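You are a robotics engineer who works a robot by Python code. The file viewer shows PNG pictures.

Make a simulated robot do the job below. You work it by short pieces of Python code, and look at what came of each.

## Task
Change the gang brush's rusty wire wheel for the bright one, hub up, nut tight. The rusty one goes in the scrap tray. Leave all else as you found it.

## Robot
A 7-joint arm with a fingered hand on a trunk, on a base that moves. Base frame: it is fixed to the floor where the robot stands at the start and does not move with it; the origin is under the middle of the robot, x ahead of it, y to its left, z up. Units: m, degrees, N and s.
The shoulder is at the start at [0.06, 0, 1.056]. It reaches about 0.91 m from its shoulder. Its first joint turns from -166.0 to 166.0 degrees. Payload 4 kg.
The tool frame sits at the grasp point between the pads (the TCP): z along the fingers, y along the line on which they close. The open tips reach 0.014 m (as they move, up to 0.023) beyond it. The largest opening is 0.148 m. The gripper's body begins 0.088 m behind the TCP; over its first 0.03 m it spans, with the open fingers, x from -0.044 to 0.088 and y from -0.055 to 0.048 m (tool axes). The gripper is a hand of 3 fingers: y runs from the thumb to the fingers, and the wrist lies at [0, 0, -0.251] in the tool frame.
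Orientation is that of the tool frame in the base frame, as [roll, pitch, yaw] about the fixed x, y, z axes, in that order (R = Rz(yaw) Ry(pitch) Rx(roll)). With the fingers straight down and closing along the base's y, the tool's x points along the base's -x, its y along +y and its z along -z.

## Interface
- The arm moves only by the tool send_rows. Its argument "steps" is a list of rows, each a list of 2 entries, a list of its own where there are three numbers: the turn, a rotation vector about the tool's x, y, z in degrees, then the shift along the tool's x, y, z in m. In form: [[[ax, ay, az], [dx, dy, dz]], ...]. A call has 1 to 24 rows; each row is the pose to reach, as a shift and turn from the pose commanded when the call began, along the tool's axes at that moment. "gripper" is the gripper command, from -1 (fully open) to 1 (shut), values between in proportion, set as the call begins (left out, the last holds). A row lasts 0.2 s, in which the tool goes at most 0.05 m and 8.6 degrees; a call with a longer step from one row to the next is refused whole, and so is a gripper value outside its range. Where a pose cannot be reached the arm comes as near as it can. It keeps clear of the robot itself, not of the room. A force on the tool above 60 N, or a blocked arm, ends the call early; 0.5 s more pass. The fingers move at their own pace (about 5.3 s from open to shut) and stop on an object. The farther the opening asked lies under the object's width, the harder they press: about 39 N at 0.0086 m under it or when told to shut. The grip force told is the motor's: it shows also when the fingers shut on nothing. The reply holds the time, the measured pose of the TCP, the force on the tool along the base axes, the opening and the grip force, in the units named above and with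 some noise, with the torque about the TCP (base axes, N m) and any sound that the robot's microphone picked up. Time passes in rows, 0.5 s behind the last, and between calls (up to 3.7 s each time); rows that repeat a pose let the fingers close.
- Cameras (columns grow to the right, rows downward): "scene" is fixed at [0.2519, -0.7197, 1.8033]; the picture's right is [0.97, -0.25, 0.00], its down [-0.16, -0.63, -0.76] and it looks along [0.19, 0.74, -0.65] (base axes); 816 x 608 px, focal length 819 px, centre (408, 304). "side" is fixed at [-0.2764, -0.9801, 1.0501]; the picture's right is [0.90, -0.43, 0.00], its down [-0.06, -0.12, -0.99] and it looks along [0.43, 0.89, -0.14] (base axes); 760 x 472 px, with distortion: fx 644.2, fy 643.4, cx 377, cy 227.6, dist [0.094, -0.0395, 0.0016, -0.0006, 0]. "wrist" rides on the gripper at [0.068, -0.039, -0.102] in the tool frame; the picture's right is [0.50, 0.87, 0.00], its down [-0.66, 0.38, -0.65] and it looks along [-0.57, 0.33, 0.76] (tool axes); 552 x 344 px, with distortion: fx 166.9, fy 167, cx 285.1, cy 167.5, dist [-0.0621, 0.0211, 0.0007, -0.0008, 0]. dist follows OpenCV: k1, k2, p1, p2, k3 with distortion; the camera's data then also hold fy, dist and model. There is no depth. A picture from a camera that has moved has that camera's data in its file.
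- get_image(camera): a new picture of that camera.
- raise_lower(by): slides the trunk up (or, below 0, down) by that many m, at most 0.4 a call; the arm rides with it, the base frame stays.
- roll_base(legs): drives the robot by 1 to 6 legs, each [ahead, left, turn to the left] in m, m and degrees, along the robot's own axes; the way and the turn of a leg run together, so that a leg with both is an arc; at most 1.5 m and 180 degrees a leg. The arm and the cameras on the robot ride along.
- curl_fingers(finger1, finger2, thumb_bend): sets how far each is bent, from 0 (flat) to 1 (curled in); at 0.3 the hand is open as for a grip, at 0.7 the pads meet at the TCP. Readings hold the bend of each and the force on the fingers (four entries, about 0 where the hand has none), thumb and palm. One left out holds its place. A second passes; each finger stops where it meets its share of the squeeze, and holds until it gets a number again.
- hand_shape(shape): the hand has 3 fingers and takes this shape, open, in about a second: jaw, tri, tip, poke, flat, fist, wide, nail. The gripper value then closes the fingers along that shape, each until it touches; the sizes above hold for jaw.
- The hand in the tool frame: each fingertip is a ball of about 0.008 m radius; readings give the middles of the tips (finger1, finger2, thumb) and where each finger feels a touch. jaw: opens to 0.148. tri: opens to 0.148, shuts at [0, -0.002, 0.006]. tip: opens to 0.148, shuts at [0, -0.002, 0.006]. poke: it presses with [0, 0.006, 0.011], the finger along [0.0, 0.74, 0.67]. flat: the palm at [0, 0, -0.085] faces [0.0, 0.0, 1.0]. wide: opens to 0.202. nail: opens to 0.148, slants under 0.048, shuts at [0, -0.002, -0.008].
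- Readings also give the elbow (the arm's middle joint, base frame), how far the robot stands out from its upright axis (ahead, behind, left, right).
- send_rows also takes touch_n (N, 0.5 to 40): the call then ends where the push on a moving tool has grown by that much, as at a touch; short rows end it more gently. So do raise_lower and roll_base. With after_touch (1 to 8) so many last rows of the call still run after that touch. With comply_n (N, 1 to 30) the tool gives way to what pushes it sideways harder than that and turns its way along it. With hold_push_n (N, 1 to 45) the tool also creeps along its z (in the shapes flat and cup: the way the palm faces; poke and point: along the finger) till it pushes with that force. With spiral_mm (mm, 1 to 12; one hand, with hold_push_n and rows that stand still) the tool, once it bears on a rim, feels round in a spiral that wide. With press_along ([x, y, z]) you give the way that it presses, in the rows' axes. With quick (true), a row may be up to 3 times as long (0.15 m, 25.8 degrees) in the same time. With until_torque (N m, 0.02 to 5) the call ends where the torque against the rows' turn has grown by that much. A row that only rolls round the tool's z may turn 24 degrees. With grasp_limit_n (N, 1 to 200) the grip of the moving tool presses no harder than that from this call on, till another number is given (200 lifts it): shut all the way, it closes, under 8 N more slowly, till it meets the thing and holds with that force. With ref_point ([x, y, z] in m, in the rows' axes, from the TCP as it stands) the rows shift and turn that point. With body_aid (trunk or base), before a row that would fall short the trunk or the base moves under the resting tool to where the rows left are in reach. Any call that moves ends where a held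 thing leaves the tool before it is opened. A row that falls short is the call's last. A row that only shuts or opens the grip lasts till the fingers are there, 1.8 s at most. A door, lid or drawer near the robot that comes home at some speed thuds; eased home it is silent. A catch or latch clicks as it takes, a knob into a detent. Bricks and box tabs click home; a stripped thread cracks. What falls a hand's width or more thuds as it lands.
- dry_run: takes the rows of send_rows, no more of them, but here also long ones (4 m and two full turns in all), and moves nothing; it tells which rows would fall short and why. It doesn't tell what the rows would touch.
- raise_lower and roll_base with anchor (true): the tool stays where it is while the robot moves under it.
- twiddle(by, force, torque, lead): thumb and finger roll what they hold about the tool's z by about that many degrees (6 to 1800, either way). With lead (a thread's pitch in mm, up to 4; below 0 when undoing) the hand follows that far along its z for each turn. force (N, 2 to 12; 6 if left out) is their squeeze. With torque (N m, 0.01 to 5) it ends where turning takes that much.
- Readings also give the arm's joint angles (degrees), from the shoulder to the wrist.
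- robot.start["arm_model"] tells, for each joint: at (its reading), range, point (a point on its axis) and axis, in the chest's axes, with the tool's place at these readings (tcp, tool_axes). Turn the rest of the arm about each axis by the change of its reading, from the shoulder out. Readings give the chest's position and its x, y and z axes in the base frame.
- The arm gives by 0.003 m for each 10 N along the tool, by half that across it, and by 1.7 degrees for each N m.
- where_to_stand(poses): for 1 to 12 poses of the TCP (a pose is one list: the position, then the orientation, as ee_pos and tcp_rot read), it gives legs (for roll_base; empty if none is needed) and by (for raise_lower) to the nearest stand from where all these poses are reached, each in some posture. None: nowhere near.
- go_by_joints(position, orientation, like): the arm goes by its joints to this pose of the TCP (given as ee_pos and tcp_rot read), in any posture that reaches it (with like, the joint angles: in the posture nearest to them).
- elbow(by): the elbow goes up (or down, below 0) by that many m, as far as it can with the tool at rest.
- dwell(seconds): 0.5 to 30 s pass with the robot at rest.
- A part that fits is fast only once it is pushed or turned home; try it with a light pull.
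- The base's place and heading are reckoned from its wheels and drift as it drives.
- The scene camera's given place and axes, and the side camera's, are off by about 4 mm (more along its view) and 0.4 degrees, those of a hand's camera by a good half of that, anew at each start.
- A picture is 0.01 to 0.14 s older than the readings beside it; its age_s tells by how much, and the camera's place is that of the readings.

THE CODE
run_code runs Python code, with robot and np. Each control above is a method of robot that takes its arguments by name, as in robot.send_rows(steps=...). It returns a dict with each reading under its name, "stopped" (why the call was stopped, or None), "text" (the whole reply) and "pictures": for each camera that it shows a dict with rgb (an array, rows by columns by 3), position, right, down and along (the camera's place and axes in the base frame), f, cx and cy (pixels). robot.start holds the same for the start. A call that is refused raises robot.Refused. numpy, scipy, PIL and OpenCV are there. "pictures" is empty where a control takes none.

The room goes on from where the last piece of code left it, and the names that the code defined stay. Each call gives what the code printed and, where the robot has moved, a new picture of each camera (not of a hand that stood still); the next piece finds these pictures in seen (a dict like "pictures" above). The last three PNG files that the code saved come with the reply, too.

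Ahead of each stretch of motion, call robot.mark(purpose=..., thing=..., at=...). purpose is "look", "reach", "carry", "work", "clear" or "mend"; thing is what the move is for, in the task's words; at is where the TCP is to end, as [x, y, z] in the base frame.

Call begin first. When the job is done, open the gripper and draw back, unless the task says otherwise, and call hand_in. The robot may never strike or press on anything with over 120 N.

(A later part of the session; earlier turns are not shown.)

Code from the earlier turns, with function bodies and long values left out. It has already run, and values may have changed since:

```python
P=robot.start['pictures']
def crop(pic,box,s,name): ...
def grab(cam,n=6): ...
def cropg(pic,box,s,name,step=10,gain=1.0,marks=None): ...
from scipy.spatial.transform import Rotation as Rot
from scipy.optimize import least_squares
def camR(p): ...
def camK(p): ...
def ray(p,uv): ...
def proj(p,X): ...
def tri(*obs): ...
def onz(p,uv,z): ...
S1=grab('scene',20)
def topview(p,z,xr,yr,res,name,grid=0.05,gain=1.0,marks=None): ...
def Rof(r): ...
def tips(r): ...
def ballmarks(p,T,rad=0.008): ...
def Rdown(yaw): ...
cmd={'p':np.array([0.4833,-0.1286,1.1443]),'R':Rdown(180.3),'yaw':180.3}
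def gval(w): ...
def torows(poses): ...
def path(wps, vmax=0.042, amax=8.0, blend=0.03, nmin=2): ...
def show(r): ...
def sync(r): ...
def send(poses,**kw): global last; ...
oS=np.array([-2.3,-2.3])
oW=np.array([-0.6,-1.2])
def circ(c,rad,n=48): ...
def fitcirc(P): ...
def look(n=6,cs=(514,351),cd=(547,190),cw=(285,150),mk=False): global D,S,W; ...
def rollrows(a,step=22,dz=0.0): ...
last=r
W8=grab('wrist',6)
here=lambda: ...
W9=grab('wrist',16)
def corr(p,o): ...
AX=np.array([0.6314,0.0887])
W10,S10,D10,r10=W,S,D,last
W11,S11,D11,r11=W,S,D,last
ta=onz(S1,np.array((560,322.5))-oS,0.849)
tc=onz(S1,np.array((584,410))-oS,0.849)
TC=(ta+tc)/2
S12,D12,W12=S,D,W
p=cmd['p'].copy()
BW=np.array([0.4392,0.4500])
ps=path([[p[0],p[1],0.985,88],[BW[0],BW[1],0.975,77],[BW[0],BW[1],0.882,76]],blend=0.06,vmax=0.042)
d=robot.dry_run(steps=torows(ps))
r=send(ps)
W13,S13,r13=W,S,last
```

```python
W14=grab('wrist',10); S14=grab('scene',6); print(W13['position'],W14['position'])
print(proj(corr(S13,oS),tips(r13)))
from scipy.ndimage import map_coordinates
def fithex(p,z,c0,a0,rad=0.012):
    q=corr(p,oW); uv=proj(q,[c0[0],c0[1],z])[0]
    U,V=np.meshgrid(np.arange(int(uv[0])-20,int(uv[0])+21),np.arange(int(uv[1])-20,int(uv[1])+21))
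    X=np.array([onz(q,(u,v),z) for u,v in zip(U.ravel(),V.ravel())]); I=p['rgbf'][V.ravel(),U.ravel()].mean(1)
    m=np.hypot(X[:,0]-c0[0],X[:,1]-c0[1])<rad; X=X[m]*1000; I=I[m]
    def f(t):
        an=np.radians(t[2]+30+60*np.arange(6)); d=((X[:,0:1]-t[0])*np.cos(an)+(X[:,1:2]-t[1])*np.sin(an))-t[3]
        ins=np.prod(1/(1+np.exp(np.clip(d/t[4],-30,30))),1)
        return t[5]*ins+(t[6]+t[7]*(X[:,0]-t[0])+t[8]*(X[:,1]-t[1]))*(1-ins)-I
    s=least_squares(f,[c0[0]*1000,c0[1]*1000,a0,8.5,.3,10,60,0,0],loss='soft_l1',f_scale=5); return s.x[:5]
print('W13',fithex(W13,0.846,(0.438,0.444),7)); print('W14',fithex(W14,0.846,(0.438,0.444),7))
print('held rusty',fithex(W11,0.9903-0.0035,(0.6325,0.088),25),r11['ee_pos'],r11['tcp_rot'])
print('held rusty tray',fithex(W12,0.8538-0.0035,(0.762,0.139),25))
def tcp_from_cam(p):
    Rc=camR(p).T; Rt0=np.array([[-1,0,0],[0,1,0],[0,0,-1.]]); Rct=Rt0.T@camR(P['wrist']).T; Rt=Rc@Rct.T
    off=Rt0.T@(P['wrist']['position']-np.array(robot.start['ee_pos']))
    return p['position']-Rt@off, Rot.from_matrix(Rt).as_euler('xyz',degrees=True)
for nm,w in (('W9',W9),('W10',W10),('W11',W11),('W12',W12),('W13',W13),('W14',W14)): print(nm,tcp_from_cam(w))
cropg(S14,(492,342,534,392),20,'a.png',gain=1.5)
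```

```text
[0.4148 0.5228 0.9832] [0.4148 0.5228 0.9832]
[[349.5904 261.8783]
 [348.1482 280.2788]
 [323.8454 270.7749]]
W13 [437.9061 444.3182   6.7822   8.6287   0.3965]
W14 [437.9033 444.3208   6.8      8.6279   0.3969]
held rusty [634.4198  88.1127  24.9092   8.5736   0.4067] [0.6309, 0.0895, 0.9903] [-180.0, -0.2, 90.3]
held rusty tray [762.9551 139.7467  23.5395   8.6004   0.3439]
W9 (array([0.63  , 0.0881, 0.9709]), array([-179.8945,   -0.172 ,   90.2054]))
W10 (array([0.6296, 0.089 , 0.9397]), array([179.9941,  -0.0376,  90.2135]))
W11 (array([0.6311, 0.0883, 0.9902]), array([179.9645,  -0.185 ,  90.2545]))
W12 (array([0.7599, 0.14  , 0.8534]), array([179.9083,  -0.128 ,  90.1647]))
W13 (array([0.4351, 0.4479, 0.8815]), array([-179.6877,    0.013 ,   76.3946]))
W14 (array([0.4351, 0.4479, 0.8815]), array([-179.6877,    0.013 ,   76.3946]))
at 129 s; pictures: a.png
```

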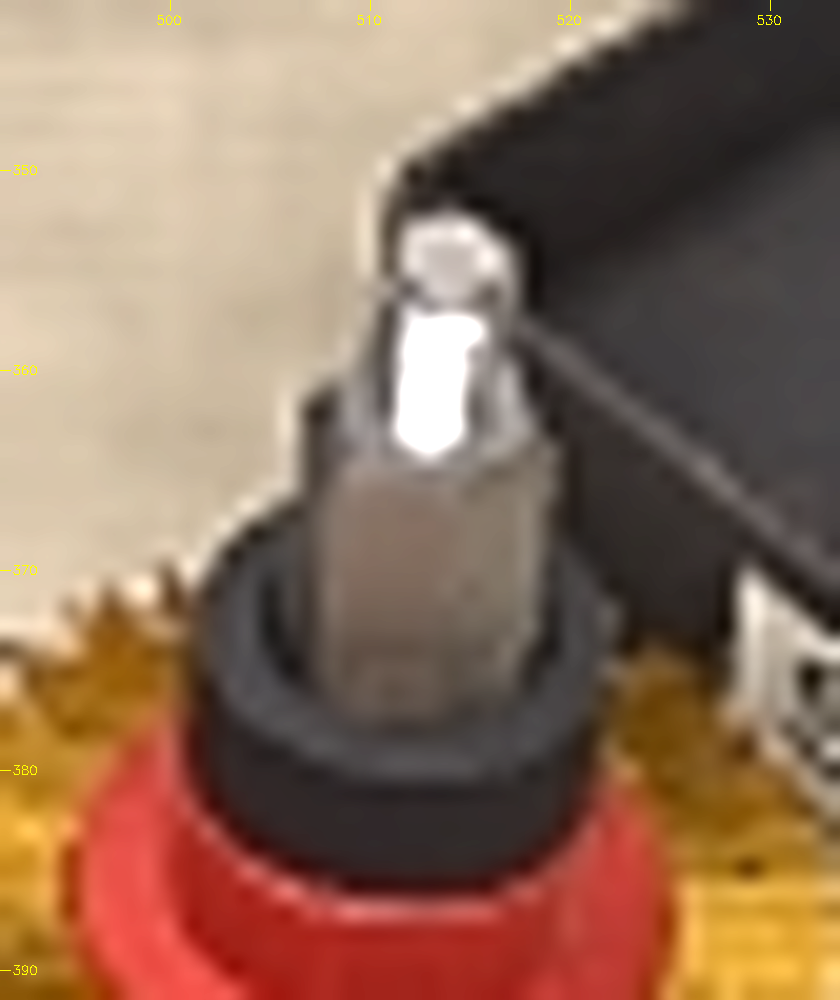

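```python
cmd['p']=np.array([0.4372,0.4487,0.8818]); cmd['R']=Rdown(76.25); cmd['yaw']=76.25
r=send(path([[0.4358,0.4458,0.857,74.5]],vmax=0.012),gripper=gval(0.041))
W15=grab('wrist',8); r15=last
h=fithex(W15,0.846,(0.438,0.444),7); t=tcp_from_cam(W15); print(h,t, h[:2]-t[0][:2]*1000)
cropg(W15,(220,90,350,200),7,'c.png',gain=1.5)
```

```text
t: 130.4
ee_pos: [0.4358, 0.4466, 0.8573]
tcp_rot: [179.9, 0.2, 74.3]
wrist_force: [-0.4, -0.9, 0.1]
ft_torque: [-0.01, 0.0, 0.02]
gripper_width: 0.0409
finger_force: 0.0
bend: [0.59, 0.59, 0.59]
finger forces: [0.1, 0.1, 0.0, 0.0, 0.1, 0.0]
fingertips: [[0.0253, 0.0143, 0.0056], [-0.0248, 0.0146, 0.0061], [0.0001, -0.0271, 0.0057]]
joint angles: [-35.0, 35.5, 37.4, 109.4, -30.0, 45.3, 105.0]
joints allow a turn about the tool's z of: [130.0, -300.0]
stopped: None
--
[438.0905 444.0439   6.896    8.623    0.3672] (array([0.4346, 0.4467, 0.8568]), array([179.8126,   0.3197,  74.225 ])) [ 3.5308 -2.6809]
at 130 s; pictures: scene, wrist, side, c.png
```

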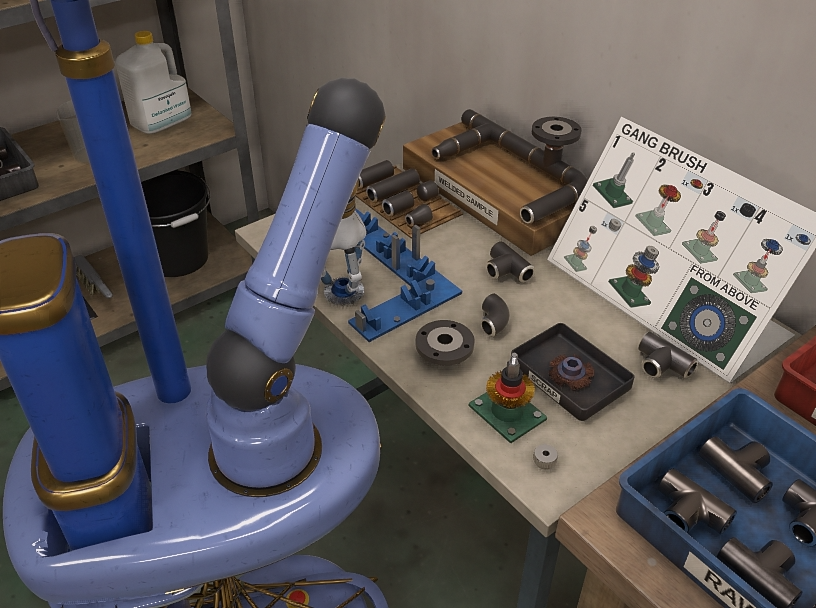

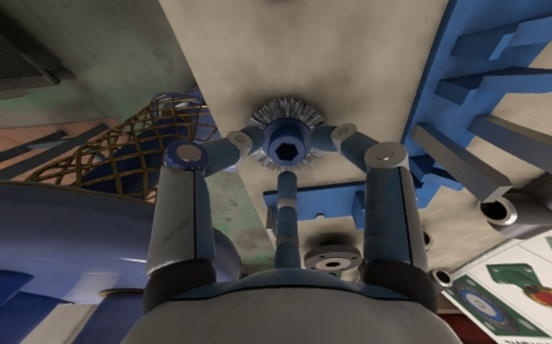

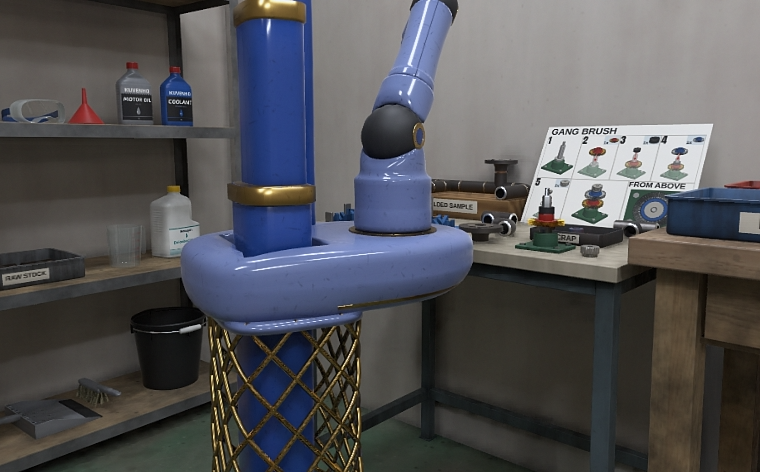

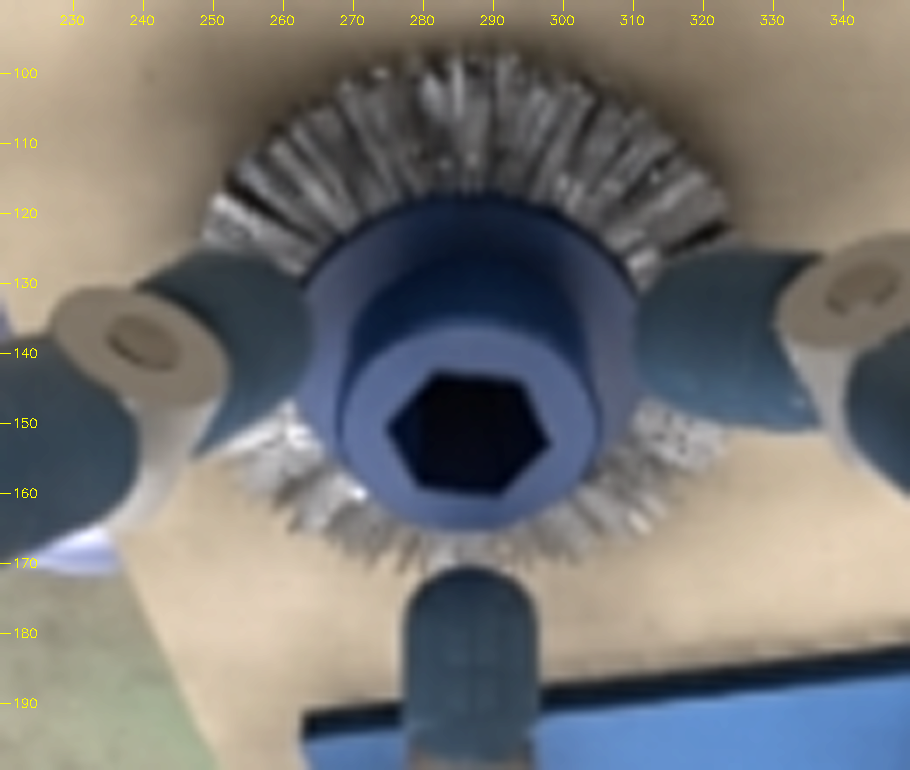

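```python
p=cmd['p'].copy(); e=np.array([0.0003,-0.0012,-0.0088])
r=send([np.r_[p+e*k,74.5] for k in (.3,.6,.85,1)],touch_n=2.5)
if r['stopped']: cmd['R']=Rdown(74.5); cmd['yaw']=74.5
r=send([here(),here()],gripper=1,grasp_limit_n=14)
look(8,cs=(343,275)); W16,r16=W,last
t=tcp_from_cam(W16)
for dz in (0.002,0.0035):
    h=fithex(W16,t[0][2]-dz,(0.438,0.444),7);  print(h,t, h[:2]-t[0][:2]*1000)
```

```text
t: 131.4
ee_pos: [0.4371, 0.4451, 0.8472]
tcp_rot: [179.9, 0.2, 74.3]
wrist_force: [0.9, -0.3, -0.1]
ft_torque: [0.01, 0.01, -0.01]
gripper_width: 0.0409
finger_force: 0.1
bend: [0.59, 0.59, 0.59]
finger forces: [0.0, 0.1, 0.0, 0.0, 0.0, 0.0]
fingertips: [[0.0253, 0.0143, 0.0056], [-0.0248, 0.0146, 0.0061], [0.0001, -0.0271, 0.0057]]
joint angles: [-35.3, 36.2, 36.5, 110.1, -30.7, 43.9, 105.4]
joints allow a turn about the tool's z of: [130.0, -300.0]
stopped: None
--
t: 133.1
ee_pos: [0.4359, 0.4452, 0.8469]
tcp_rot: [179.9, 0.2, 74.3]
wrist_force: [-0.1, 0.8, 0.7]
mean force: [-0.12, -0.07, 0.12]
ft_torque: [-0.01, 0.02, -0.01]
gripper_width: 0.0261
finger_force: 14.2
bend: [0.64, 0.64, 0.63]
finger forces: [10.8, 10.9, 0.0, 0.1, 11.4, 0.0]
fingertips: [[0.0179, 0.0098, 0.0047], [-0.0167, 0.0104, 0.0048], [-0.0001, -0.0205, 0.0052]]
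touch: [[0.014, 0.0072, 0.0046], [-0.0124, 0.008, 0.0051], [-0.0001, -0.0141, 0.0052]]
joint angles: [-35.3, 36.3, 36.5, 110.1, -30.7, 43.8, 105.5]
joints allow a turn about the tool's z of: [130.0, -300.0]
stopped: None
--
[439.7095 443.8647   9.3477   8.698    0.3275] (array([0.4358, 0.4449, 0.8491]), array([179.9055,   0.1642,  74.3179])) [ 3.9117 -1.0031]
[440.0651 442.7235   9.4437   8.8656   0.3499] (array([0.4358, 0.4449, 0.8491]), array([179.9055,   0.1642,  74.3179])) [ 4.2672 -2.1444]
at 133 s; pictures: scene, wrist, side, a.png, b.png, c.png
```

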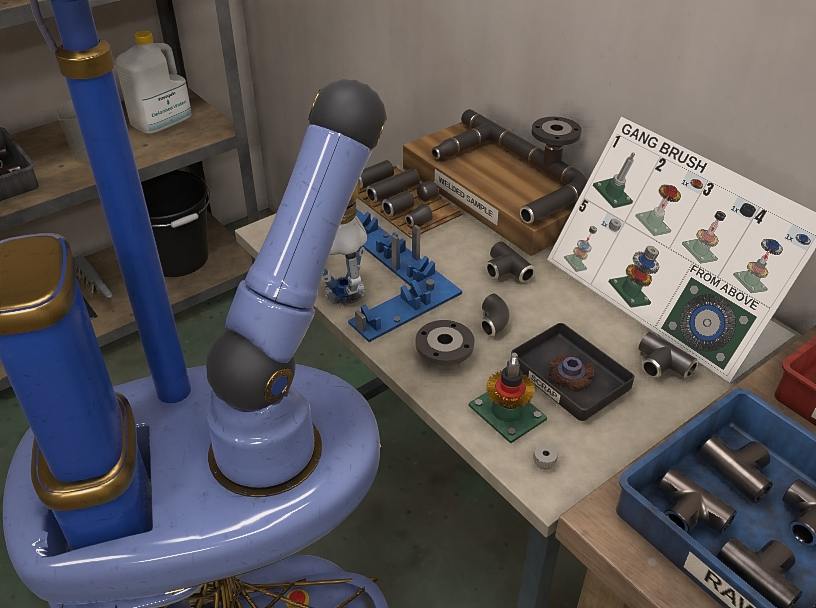

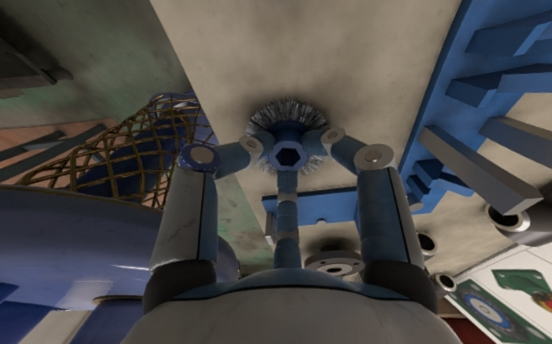

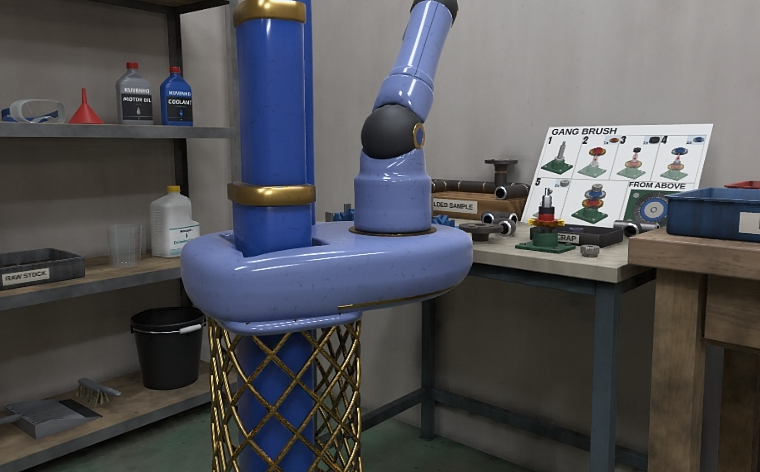

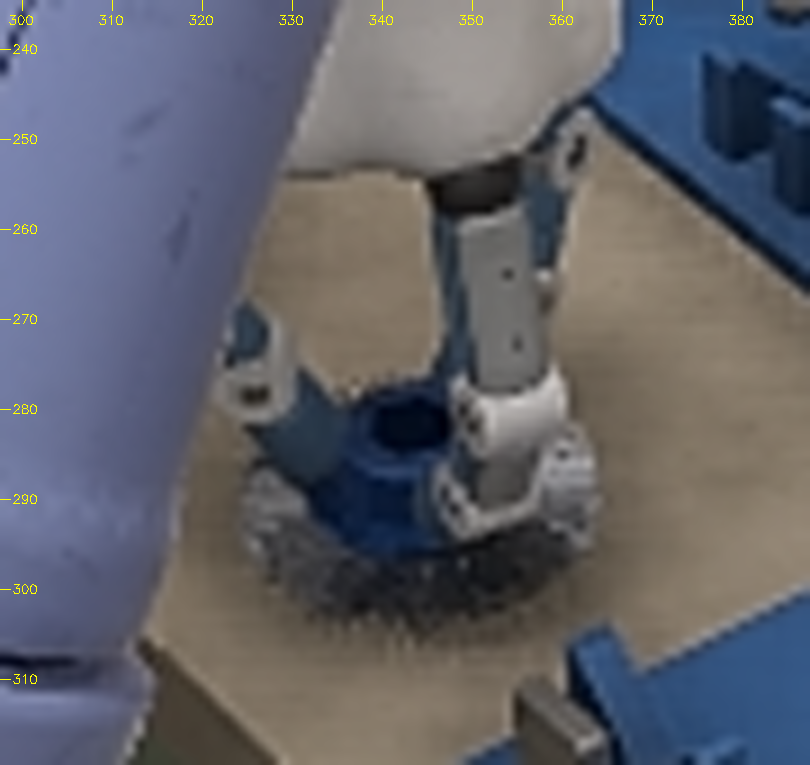

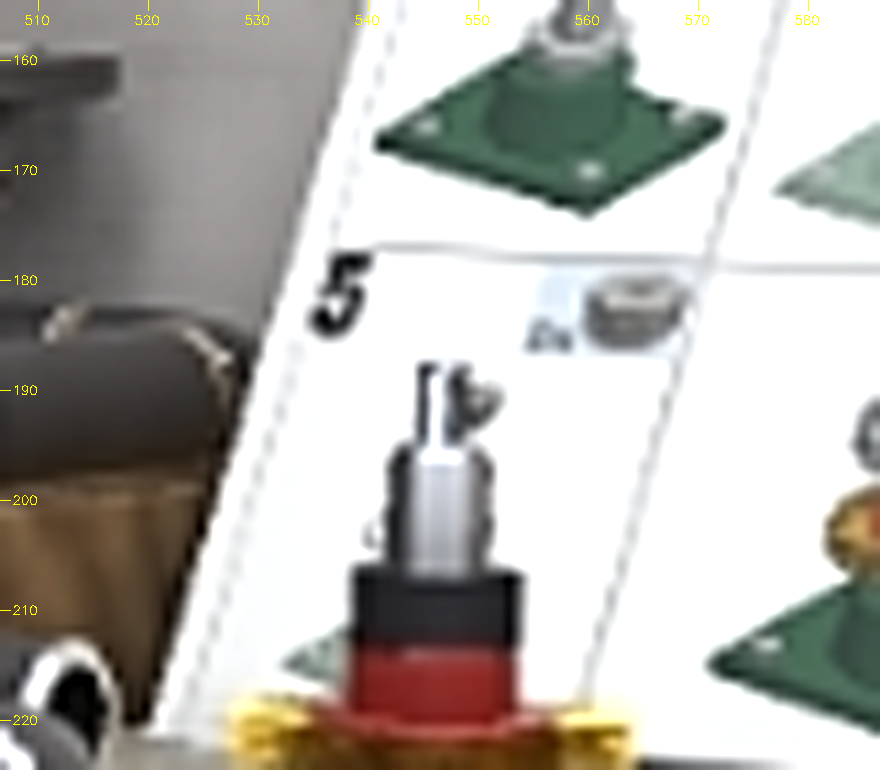

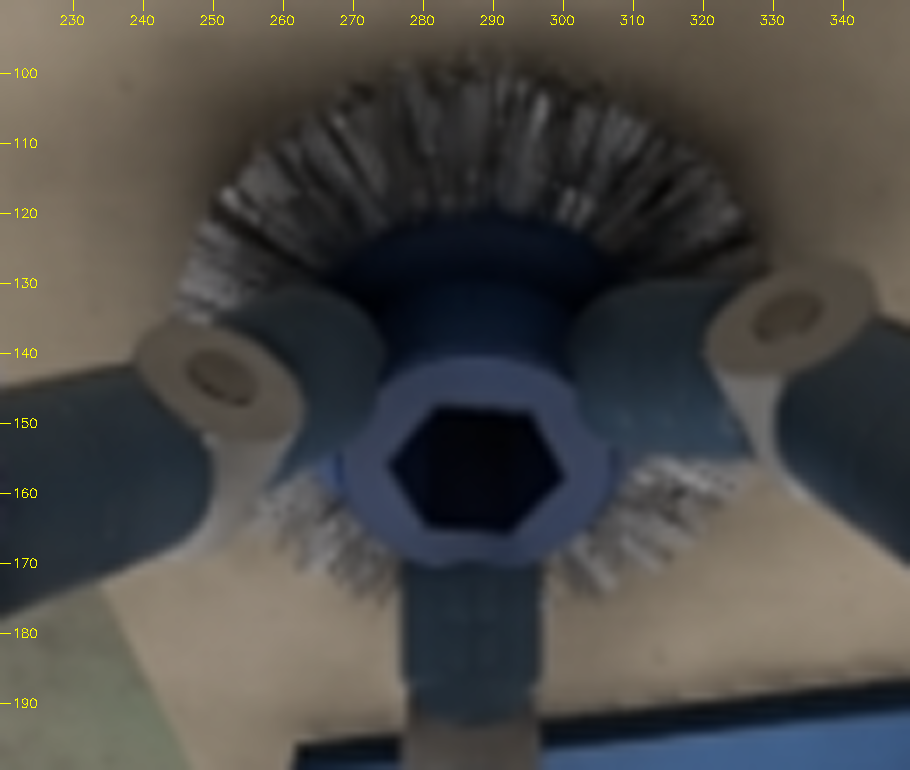

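```python
cmd['p']=np.array([0.4363,0.4451,0.8477]); cmd['R']=Rot.from_euler('xyz',[179.95,0.1,74.35],degrees=True); cmd['yaw']=74.35
p=cmd['p'].copy()
robot.mark(purpose="carry",thing="bright wire wheel",at=[0.631,0.0885,0.937])
ps=path([[p[0],p[1],0.985,76],[0.6309,0.0884,1.03,88],[0.6309,0.0884,0.986,88]],blend=0.055,vmax=0.038)
d=robot.dry_run(steps=torows(ps)); print(len(ps),d['text']); assert d['text'].startswith('every row')
r=send(ps)
look(8); W17,S17,D17,r17=W,S,D,last
t=tcp_from_cam(W17); h=fithex(W17,t[0][2]-0.001,t[0][:2]+[0.003,0],23);  print(h,t, h[:2]-t[0][:2]*1000)
```

```text
17 every row is in reach
fingertips at the last pose, as now bent (base frame): [[0.642, 0.105, 0.981], [0.641, 0.071, 0.981], [0.612, 0.089, 0.981]]
t: 137.0
ee_pos: [0.6322, 0.0868, 0.9884]
tcp_rot: [179.9, -0.2, 88.1]
wrist_force: [-0.7, 0.4, -1.3]
ft_torque: [0.03, -0.01, -0.01]
gripper_width: 0.0255
finger_force: 14.0
bend: [0.64, 0.64, 0.63]
finger forces: [11.5, 11.9, 0.0, 0.1, 12.8, 0.0]
fingertips: [[0.0179, 0.0098, 0.0047], [-0.0175, 0.0094, 0.0063], [0.0002, -0.0204, 0.0058]]
touch: [[0.0133, 0.0069, 0.0049], [-0.0116, 0.0071, 0.0061], [-0.0007, -0.015, 0.0062]]
joint angles: [20.2, 11.0, 27.7, 112.5, -5.7, 57.8, 12.5]
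joints allow a turn about the tool's z of: [160.0, -240.0]
stopped: None
--
[634.6736  87.3939  22.3702   8.5957   0.3285] (array([0.6314, 0.0868, 0.988 ]), array([179.9949,  -0.1922,  88.065 ])) [3.2618 0.5976]
at 137 s; pictures: scene, wrist, side, a.png, b.png, c.png
```

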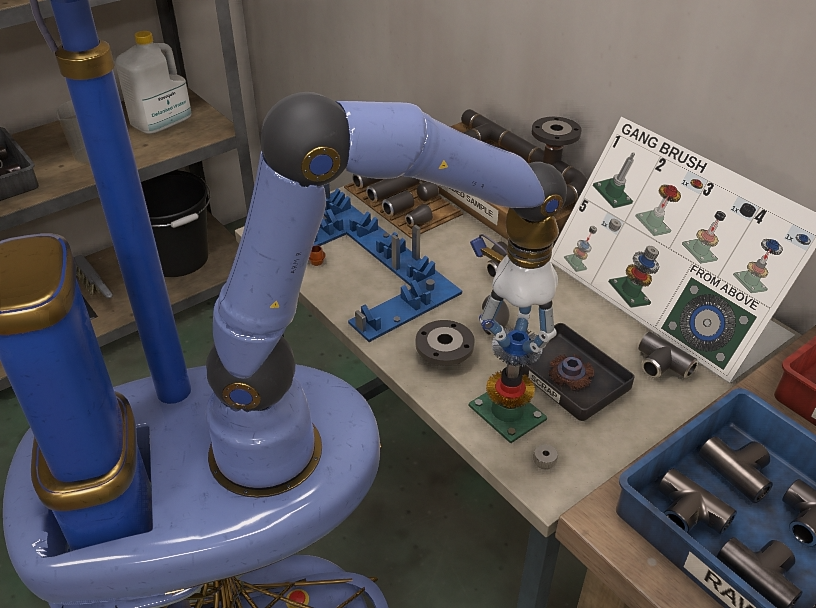

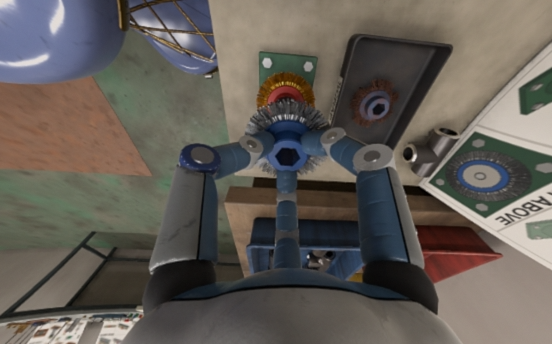

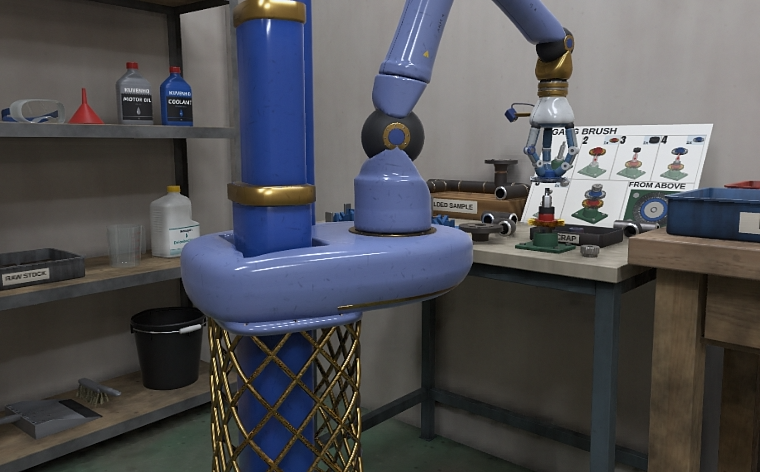

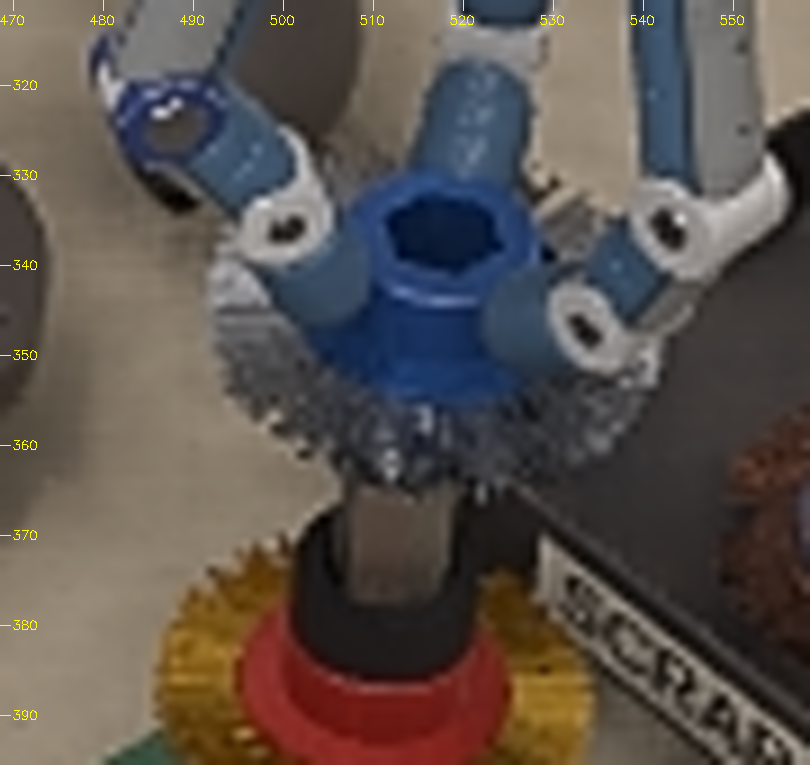

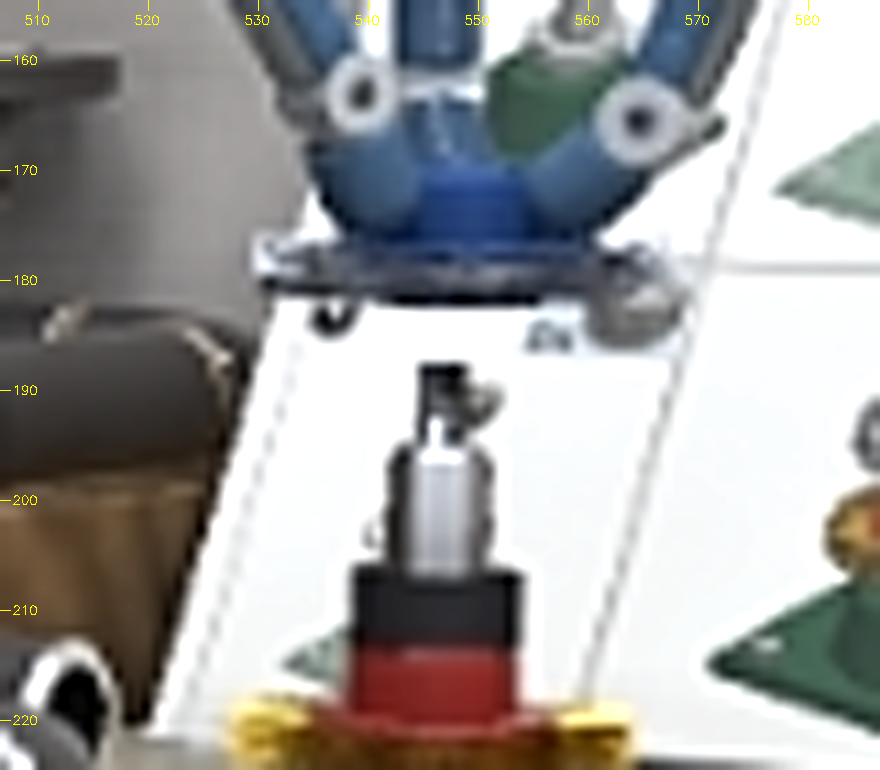

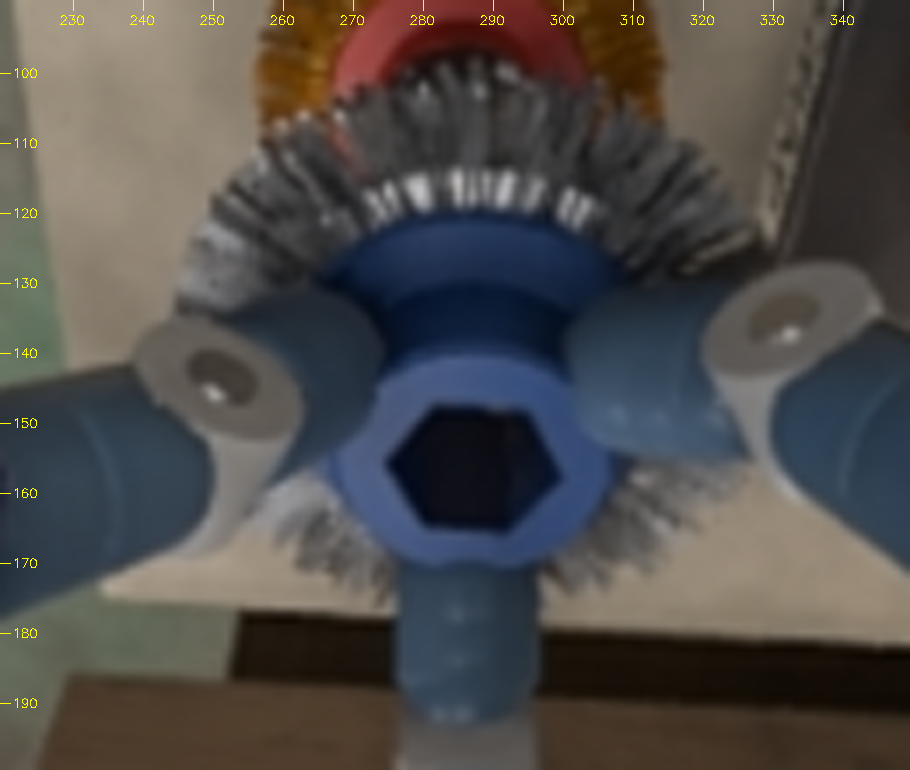

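```python
cmd['p']=np.array([0.6314,0.0876,0.9878]); p=cmd['p'].copy(); e=np.array([0.6310,0.0885,0.9645])-p
r=send([np.r_[p+e*[min(1,2*k),min(1,2*k),k],88.4] for k in (.2,.4,.6,.8,1)],touch_n=4)
look(8); W18,S18,D18,r18=W,S,D,last
t=tcp_from_cam(W18); h=fithex(W18,t[0][2]-0.001,t[0][:2]+[0.003,0],23);  print(h,t, h[:2]-t[0][:2]*1000)
```

```text
t: 138.3
ee_pos: [0.6322, 0.0881, 0.9636]
tcp_rot: [180.0, -0.2, 88.7]
wrist_force: [0.1, 0.1, -2.3]
ft_torque: [-0.01, -0.03, 0.04]
gripper_width: 0.0255
finger_force: 14.4
bend: [0.64, 0.64, 0.63]
finger forces: [11.3, 11.9, 0.0, 0.1, 12.8, 0.1]
fingertips: [[0.0179, 0.0098, 0.0047], [-0.0175, 0.0094, 0.0063], [0.0002, -0.0204, 0.0058]]
touch: [[0.0128, 0.007, 0.0051], [-0.0119, 0.0066, 0.0062], [0.0001, -0.0148, 0.0053]]
joint angles: [19.4, 13.0, 27.4, 115.0, -7.1, 53.5, 13.4]
joints allow a turn about the tool's z of: [160.0, -240.0]
stopped: None
--
[633.7942  88.7126  22.8484   8.5128   0.3655] (array([0.6305, 0.0882, 0.9629]), array([-179.9709,   -0.2184,   88.4845])) [3.3327 0.5088]
at 138 s; pictures: scene, wrist, side, a.png, b.png, c.png
```

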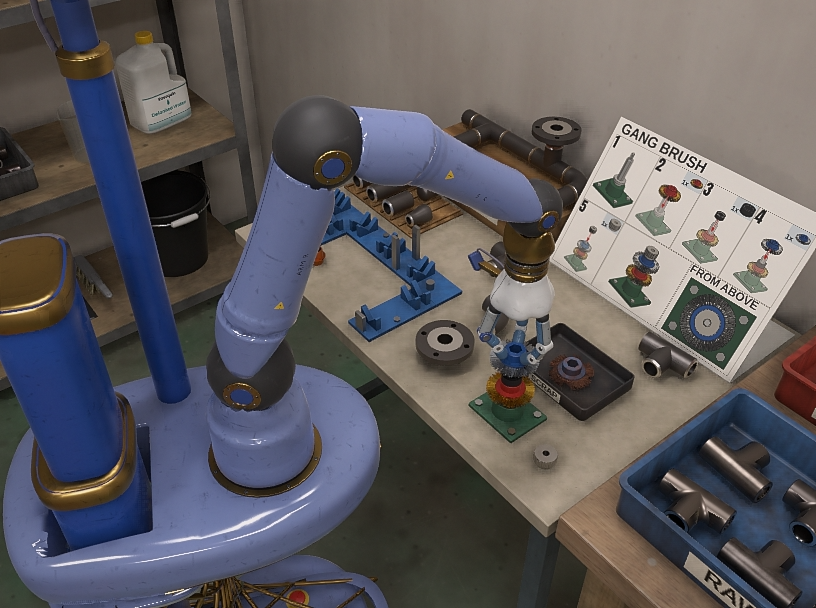

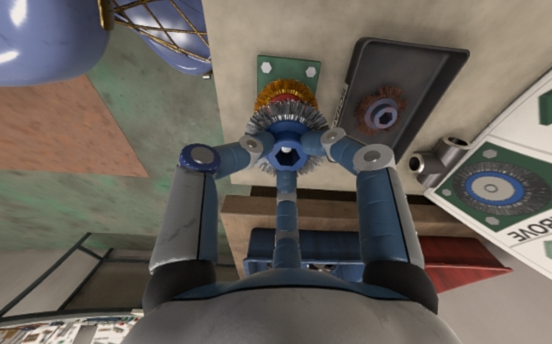

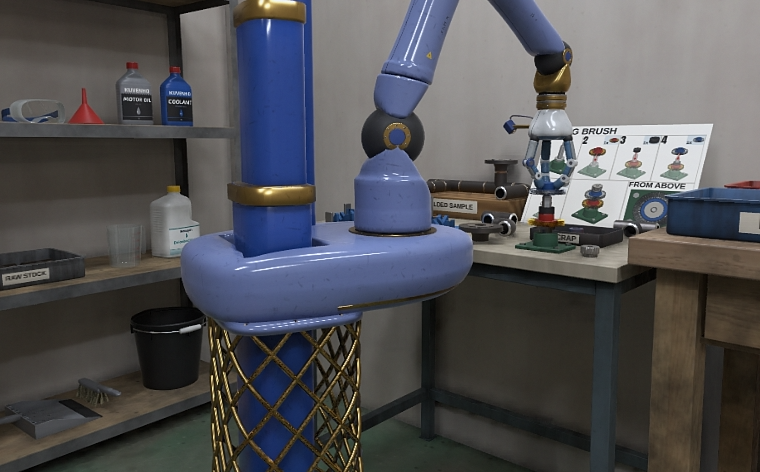

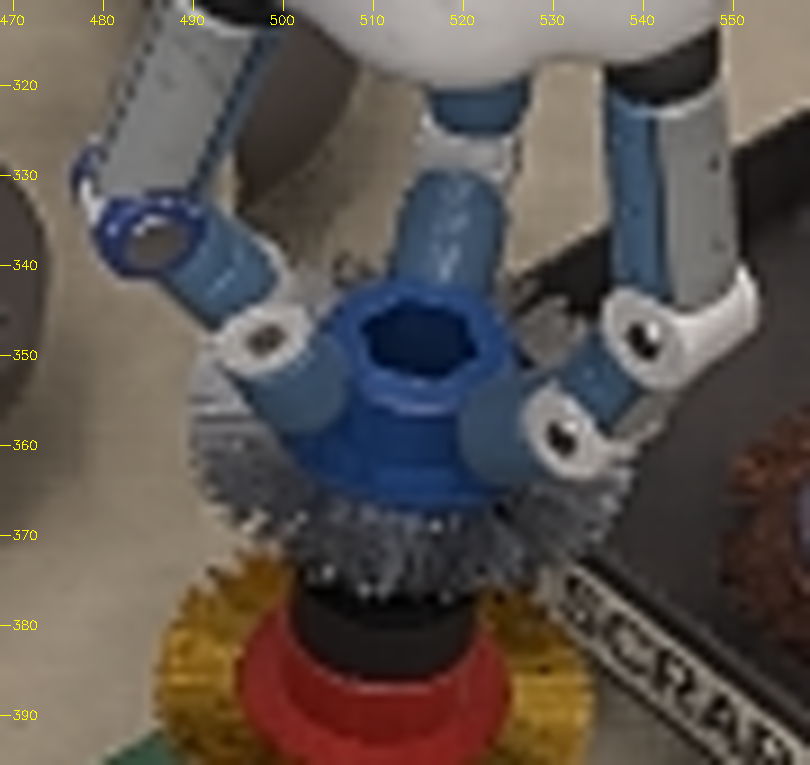

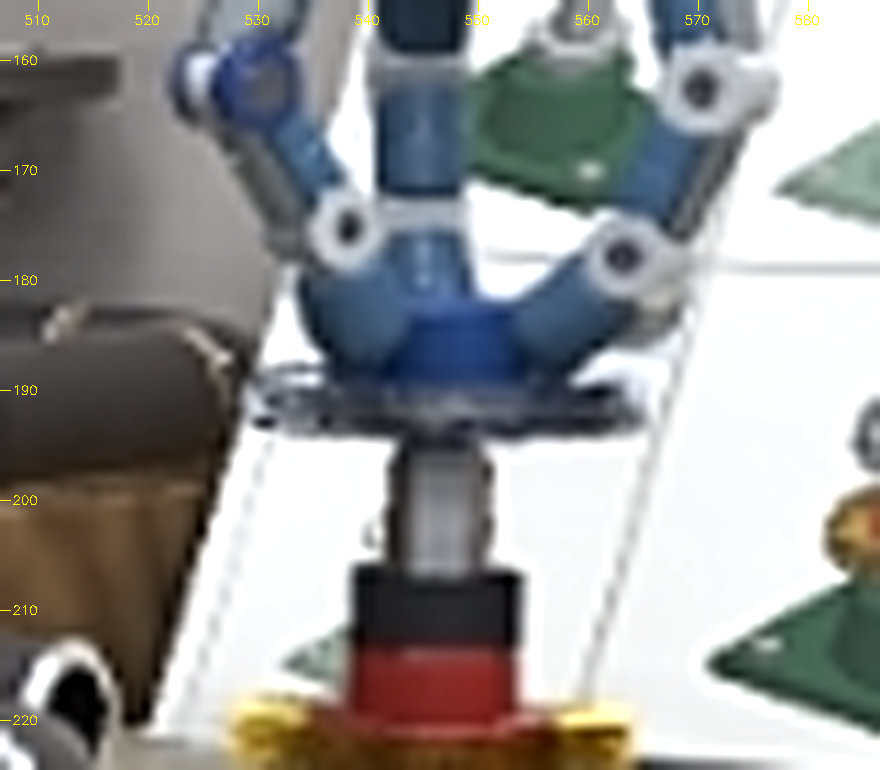

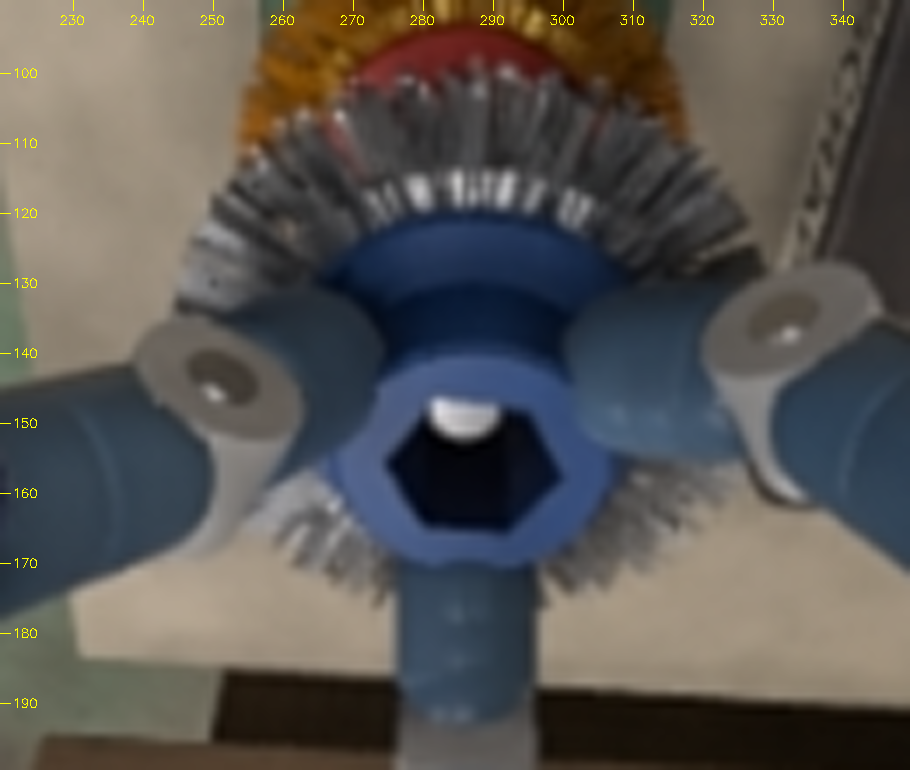

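```python
p=cmd['p'].copy()
r=send([np.r_[p+[-0.0007,-0.0001,-0.0025*i],88.4] for i in range(1,14)],touch_n=5)
look(8); W19,S19,D19,r19=W,S,D,last
```

```text
t: 141.2
ee_pos: [0.6313, 0.0898, 0.9385]
tcp_rot: [180.0, -0.2, 88.6]
wrist_force: [0.8, -1.1, 0.2]
ft_torque: [0.0, 0.01, 0.0]
gripper_width: 0.0256
finger_force: 14.0
bend: [0.64, 0.64, 0.63]
finger forces: [11.7, 11.8, 0.0, 0.0, 13.9, 0.0]
fingertips: [[0.0179, 0.0098, 0.0047], [-0.0175, 0.0094, 0.0063], [0.0002, -0.0204, 0.0058]]
touch: [[0.0142, 0.0072, 0.0057], [-0.0124, 0.0071, 0.0064], [-0.0001, -0.0147, 0.0058]]
joint angles: [21.0, 15.9, 29.6, 117.1, -10.0, 49.4, 16.0]
joints allow a turn about the tool's z of: [170.0, -240.0]
stopped in row 12: the force on the tool changed by as much as was asked; the commanded pose now lies on the row's line, as far along as the tool got
stopped: stopped in row 12: the force on the tool changed by as much as was asked; the commanded pose now lies on the row's line, as far along as the tool got
--
at 141 s; pictures: scene, wrist, side, a.png, b.png, c.png
```

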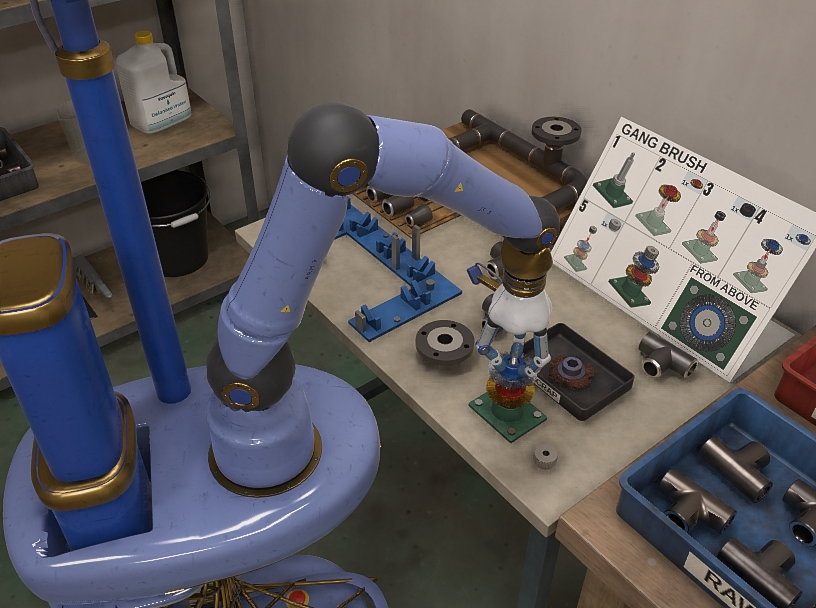

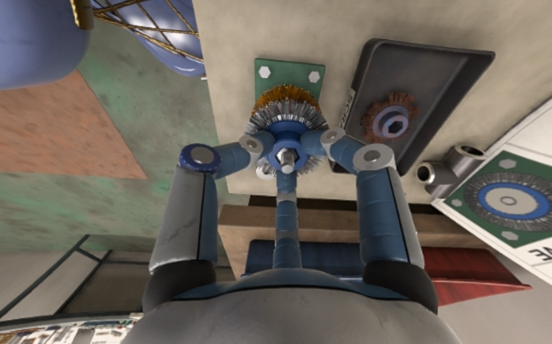

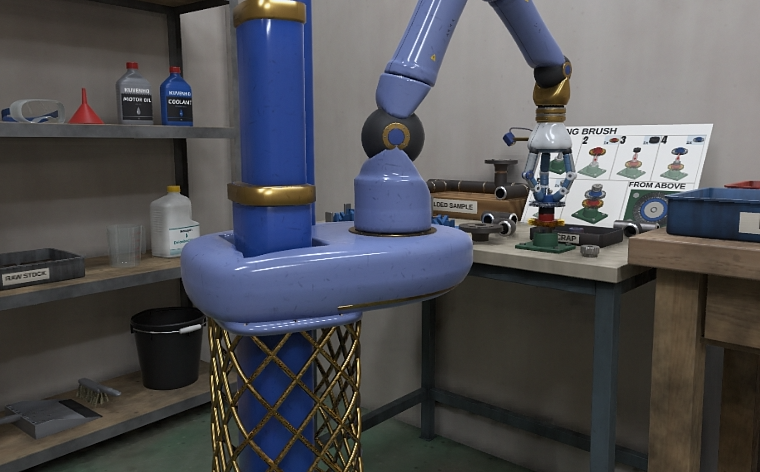

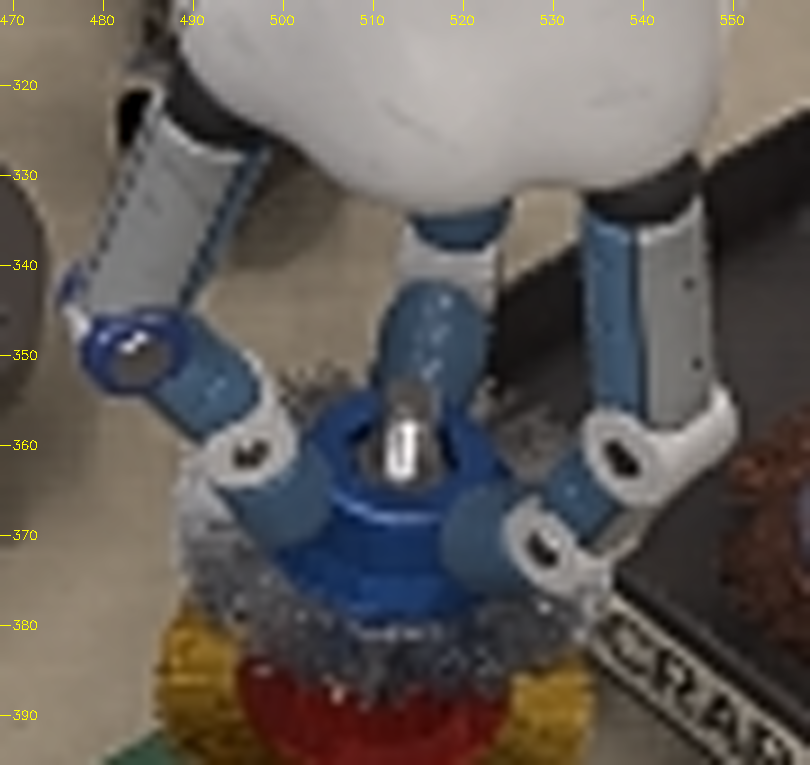

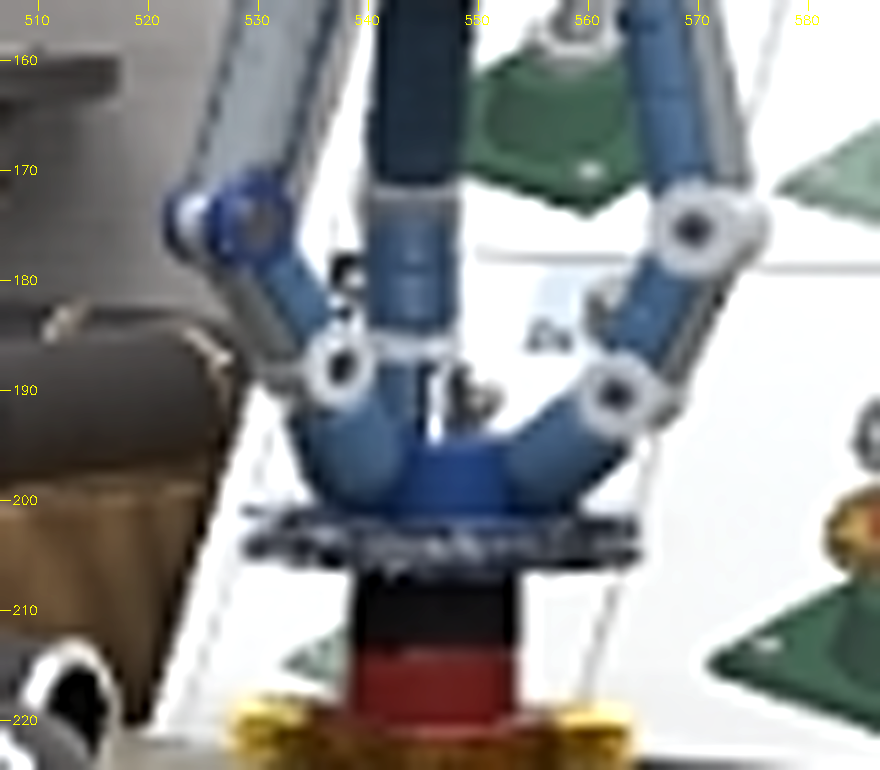

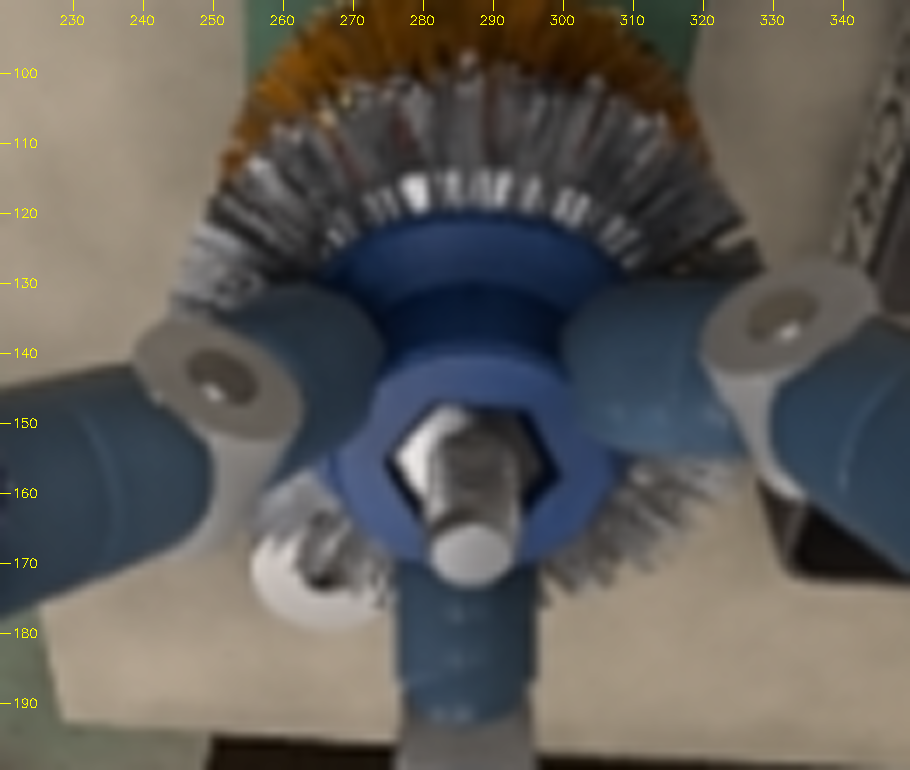

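```python
print(tcp_from_cam(W19), tcp_from_cam(W8))
cmd['p']=np.array([0.6308,0.0888,0.9378]); cmd['R']=Rdown(88.5); cmd['yaw']=88.5; p=cmd['p'].copy()
robot.mark(purpose="clear",thing="bright wire wheel",at=list(p))
r=send([here()],gripper=gval(0.05)); assert r['gripper_width']>0.043
robot.mark(purpose="reach",thing="gang brush's nut",at=[0.6525,-0.0186,0.839])
ps=path([[p[0],p[1],1.0,100],[0.6525,-0.0186,0.995,150],[0.6525,-0.0186,0.862,200]],blend=0.035,vmax=0.035)
d=robot.dry_run(steps=torows(ps)); print(len(ps),d['text']); assert d['text'].startswith('every row')
r=send(ps)
look(8,cs=(545,445),cd=(585,230)); W20,S20,D20,r20=W,S,D,last
print(tcp_from_cam(W20))
cropg(W8,(220,90,350,200),7,'a.png')
```

```text
(array([0.6297, 0.0895, 0.9381]), array([-179.8687,   -0.2286,   88.5346])) (array([ 0.6528, -0.0205,  0.8406]), array([ 179.8977,    0.0135, -159.7327]))
t: 142.6
ee_pos: [0.6312, 0.0899, 0.9386]
tcp_rot: [180.0, -0.2, 88.6]
wrist_force: [-0.8, 0.3, 0.1]
mean force: [-0.05, -0.02, 0.49]
ft_torque: [-0.02, -0.02, 0.02]
gripper_width: 0.0499
finger_force: 0.1
bend: [0.57, 0.56, 0.57]
finger forces: [0.0, 0.1, 0.0, 0.1, 0.0, 0.1]
fingertips: [[0.0278, 0.016, 0.0059], [-0.0288, 0.0166, 0.0067], [-0.0009, -0.0333, 0.0061]]
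joint angles: [21.0, 15.9, 29.7, 117.2, -10.0, 49.3, 16.0]
joints allow a turn about the tool's z of: [170.0, -240.0]
stopped: None
--
17 every row is in reach
fingertips at the last pose, as now bent (base frame): [[0.62, -0.013, 0.855], [0.674, 0.007, 0.855], [0.663, -0.05, 0.855]]
t: 146.6
ee_pos: [0.6499, -0.0176, 0.8601]
tcp_rot: [179.7, 0.3, -160.0]
wrist_force: [0.7, -0.3, 0.3]
ft_torque: [-0.01, -0.01, 0.01]
gripper_width: 0.0498
finger_force: 0.2
bend: [0.57, 0.57, 0.57]
finger forces: [0.0, 0.0, 0.0, 0.0, 0.0, 0.0]
fingertips: [[0.0278, 0.016, 0.0059], [-0.0278, 0.017, 0.0053], [-0.0009, -0.0333, 0.0061]]
joint angles: [40.9, 31.1, 37.2, 115.9, -27.6, 41.7, -96.2]
joints allow a turn about the tool's z of: [340.0, -110.0]
stopped: None
--
(array([ 0.6509, -0.0185,  0.8607]), array([ 179.8748,    0.2708, -159.9114]))
at 147 s; pictures: scene, wrist, side, b.png, c.png, a.png
```

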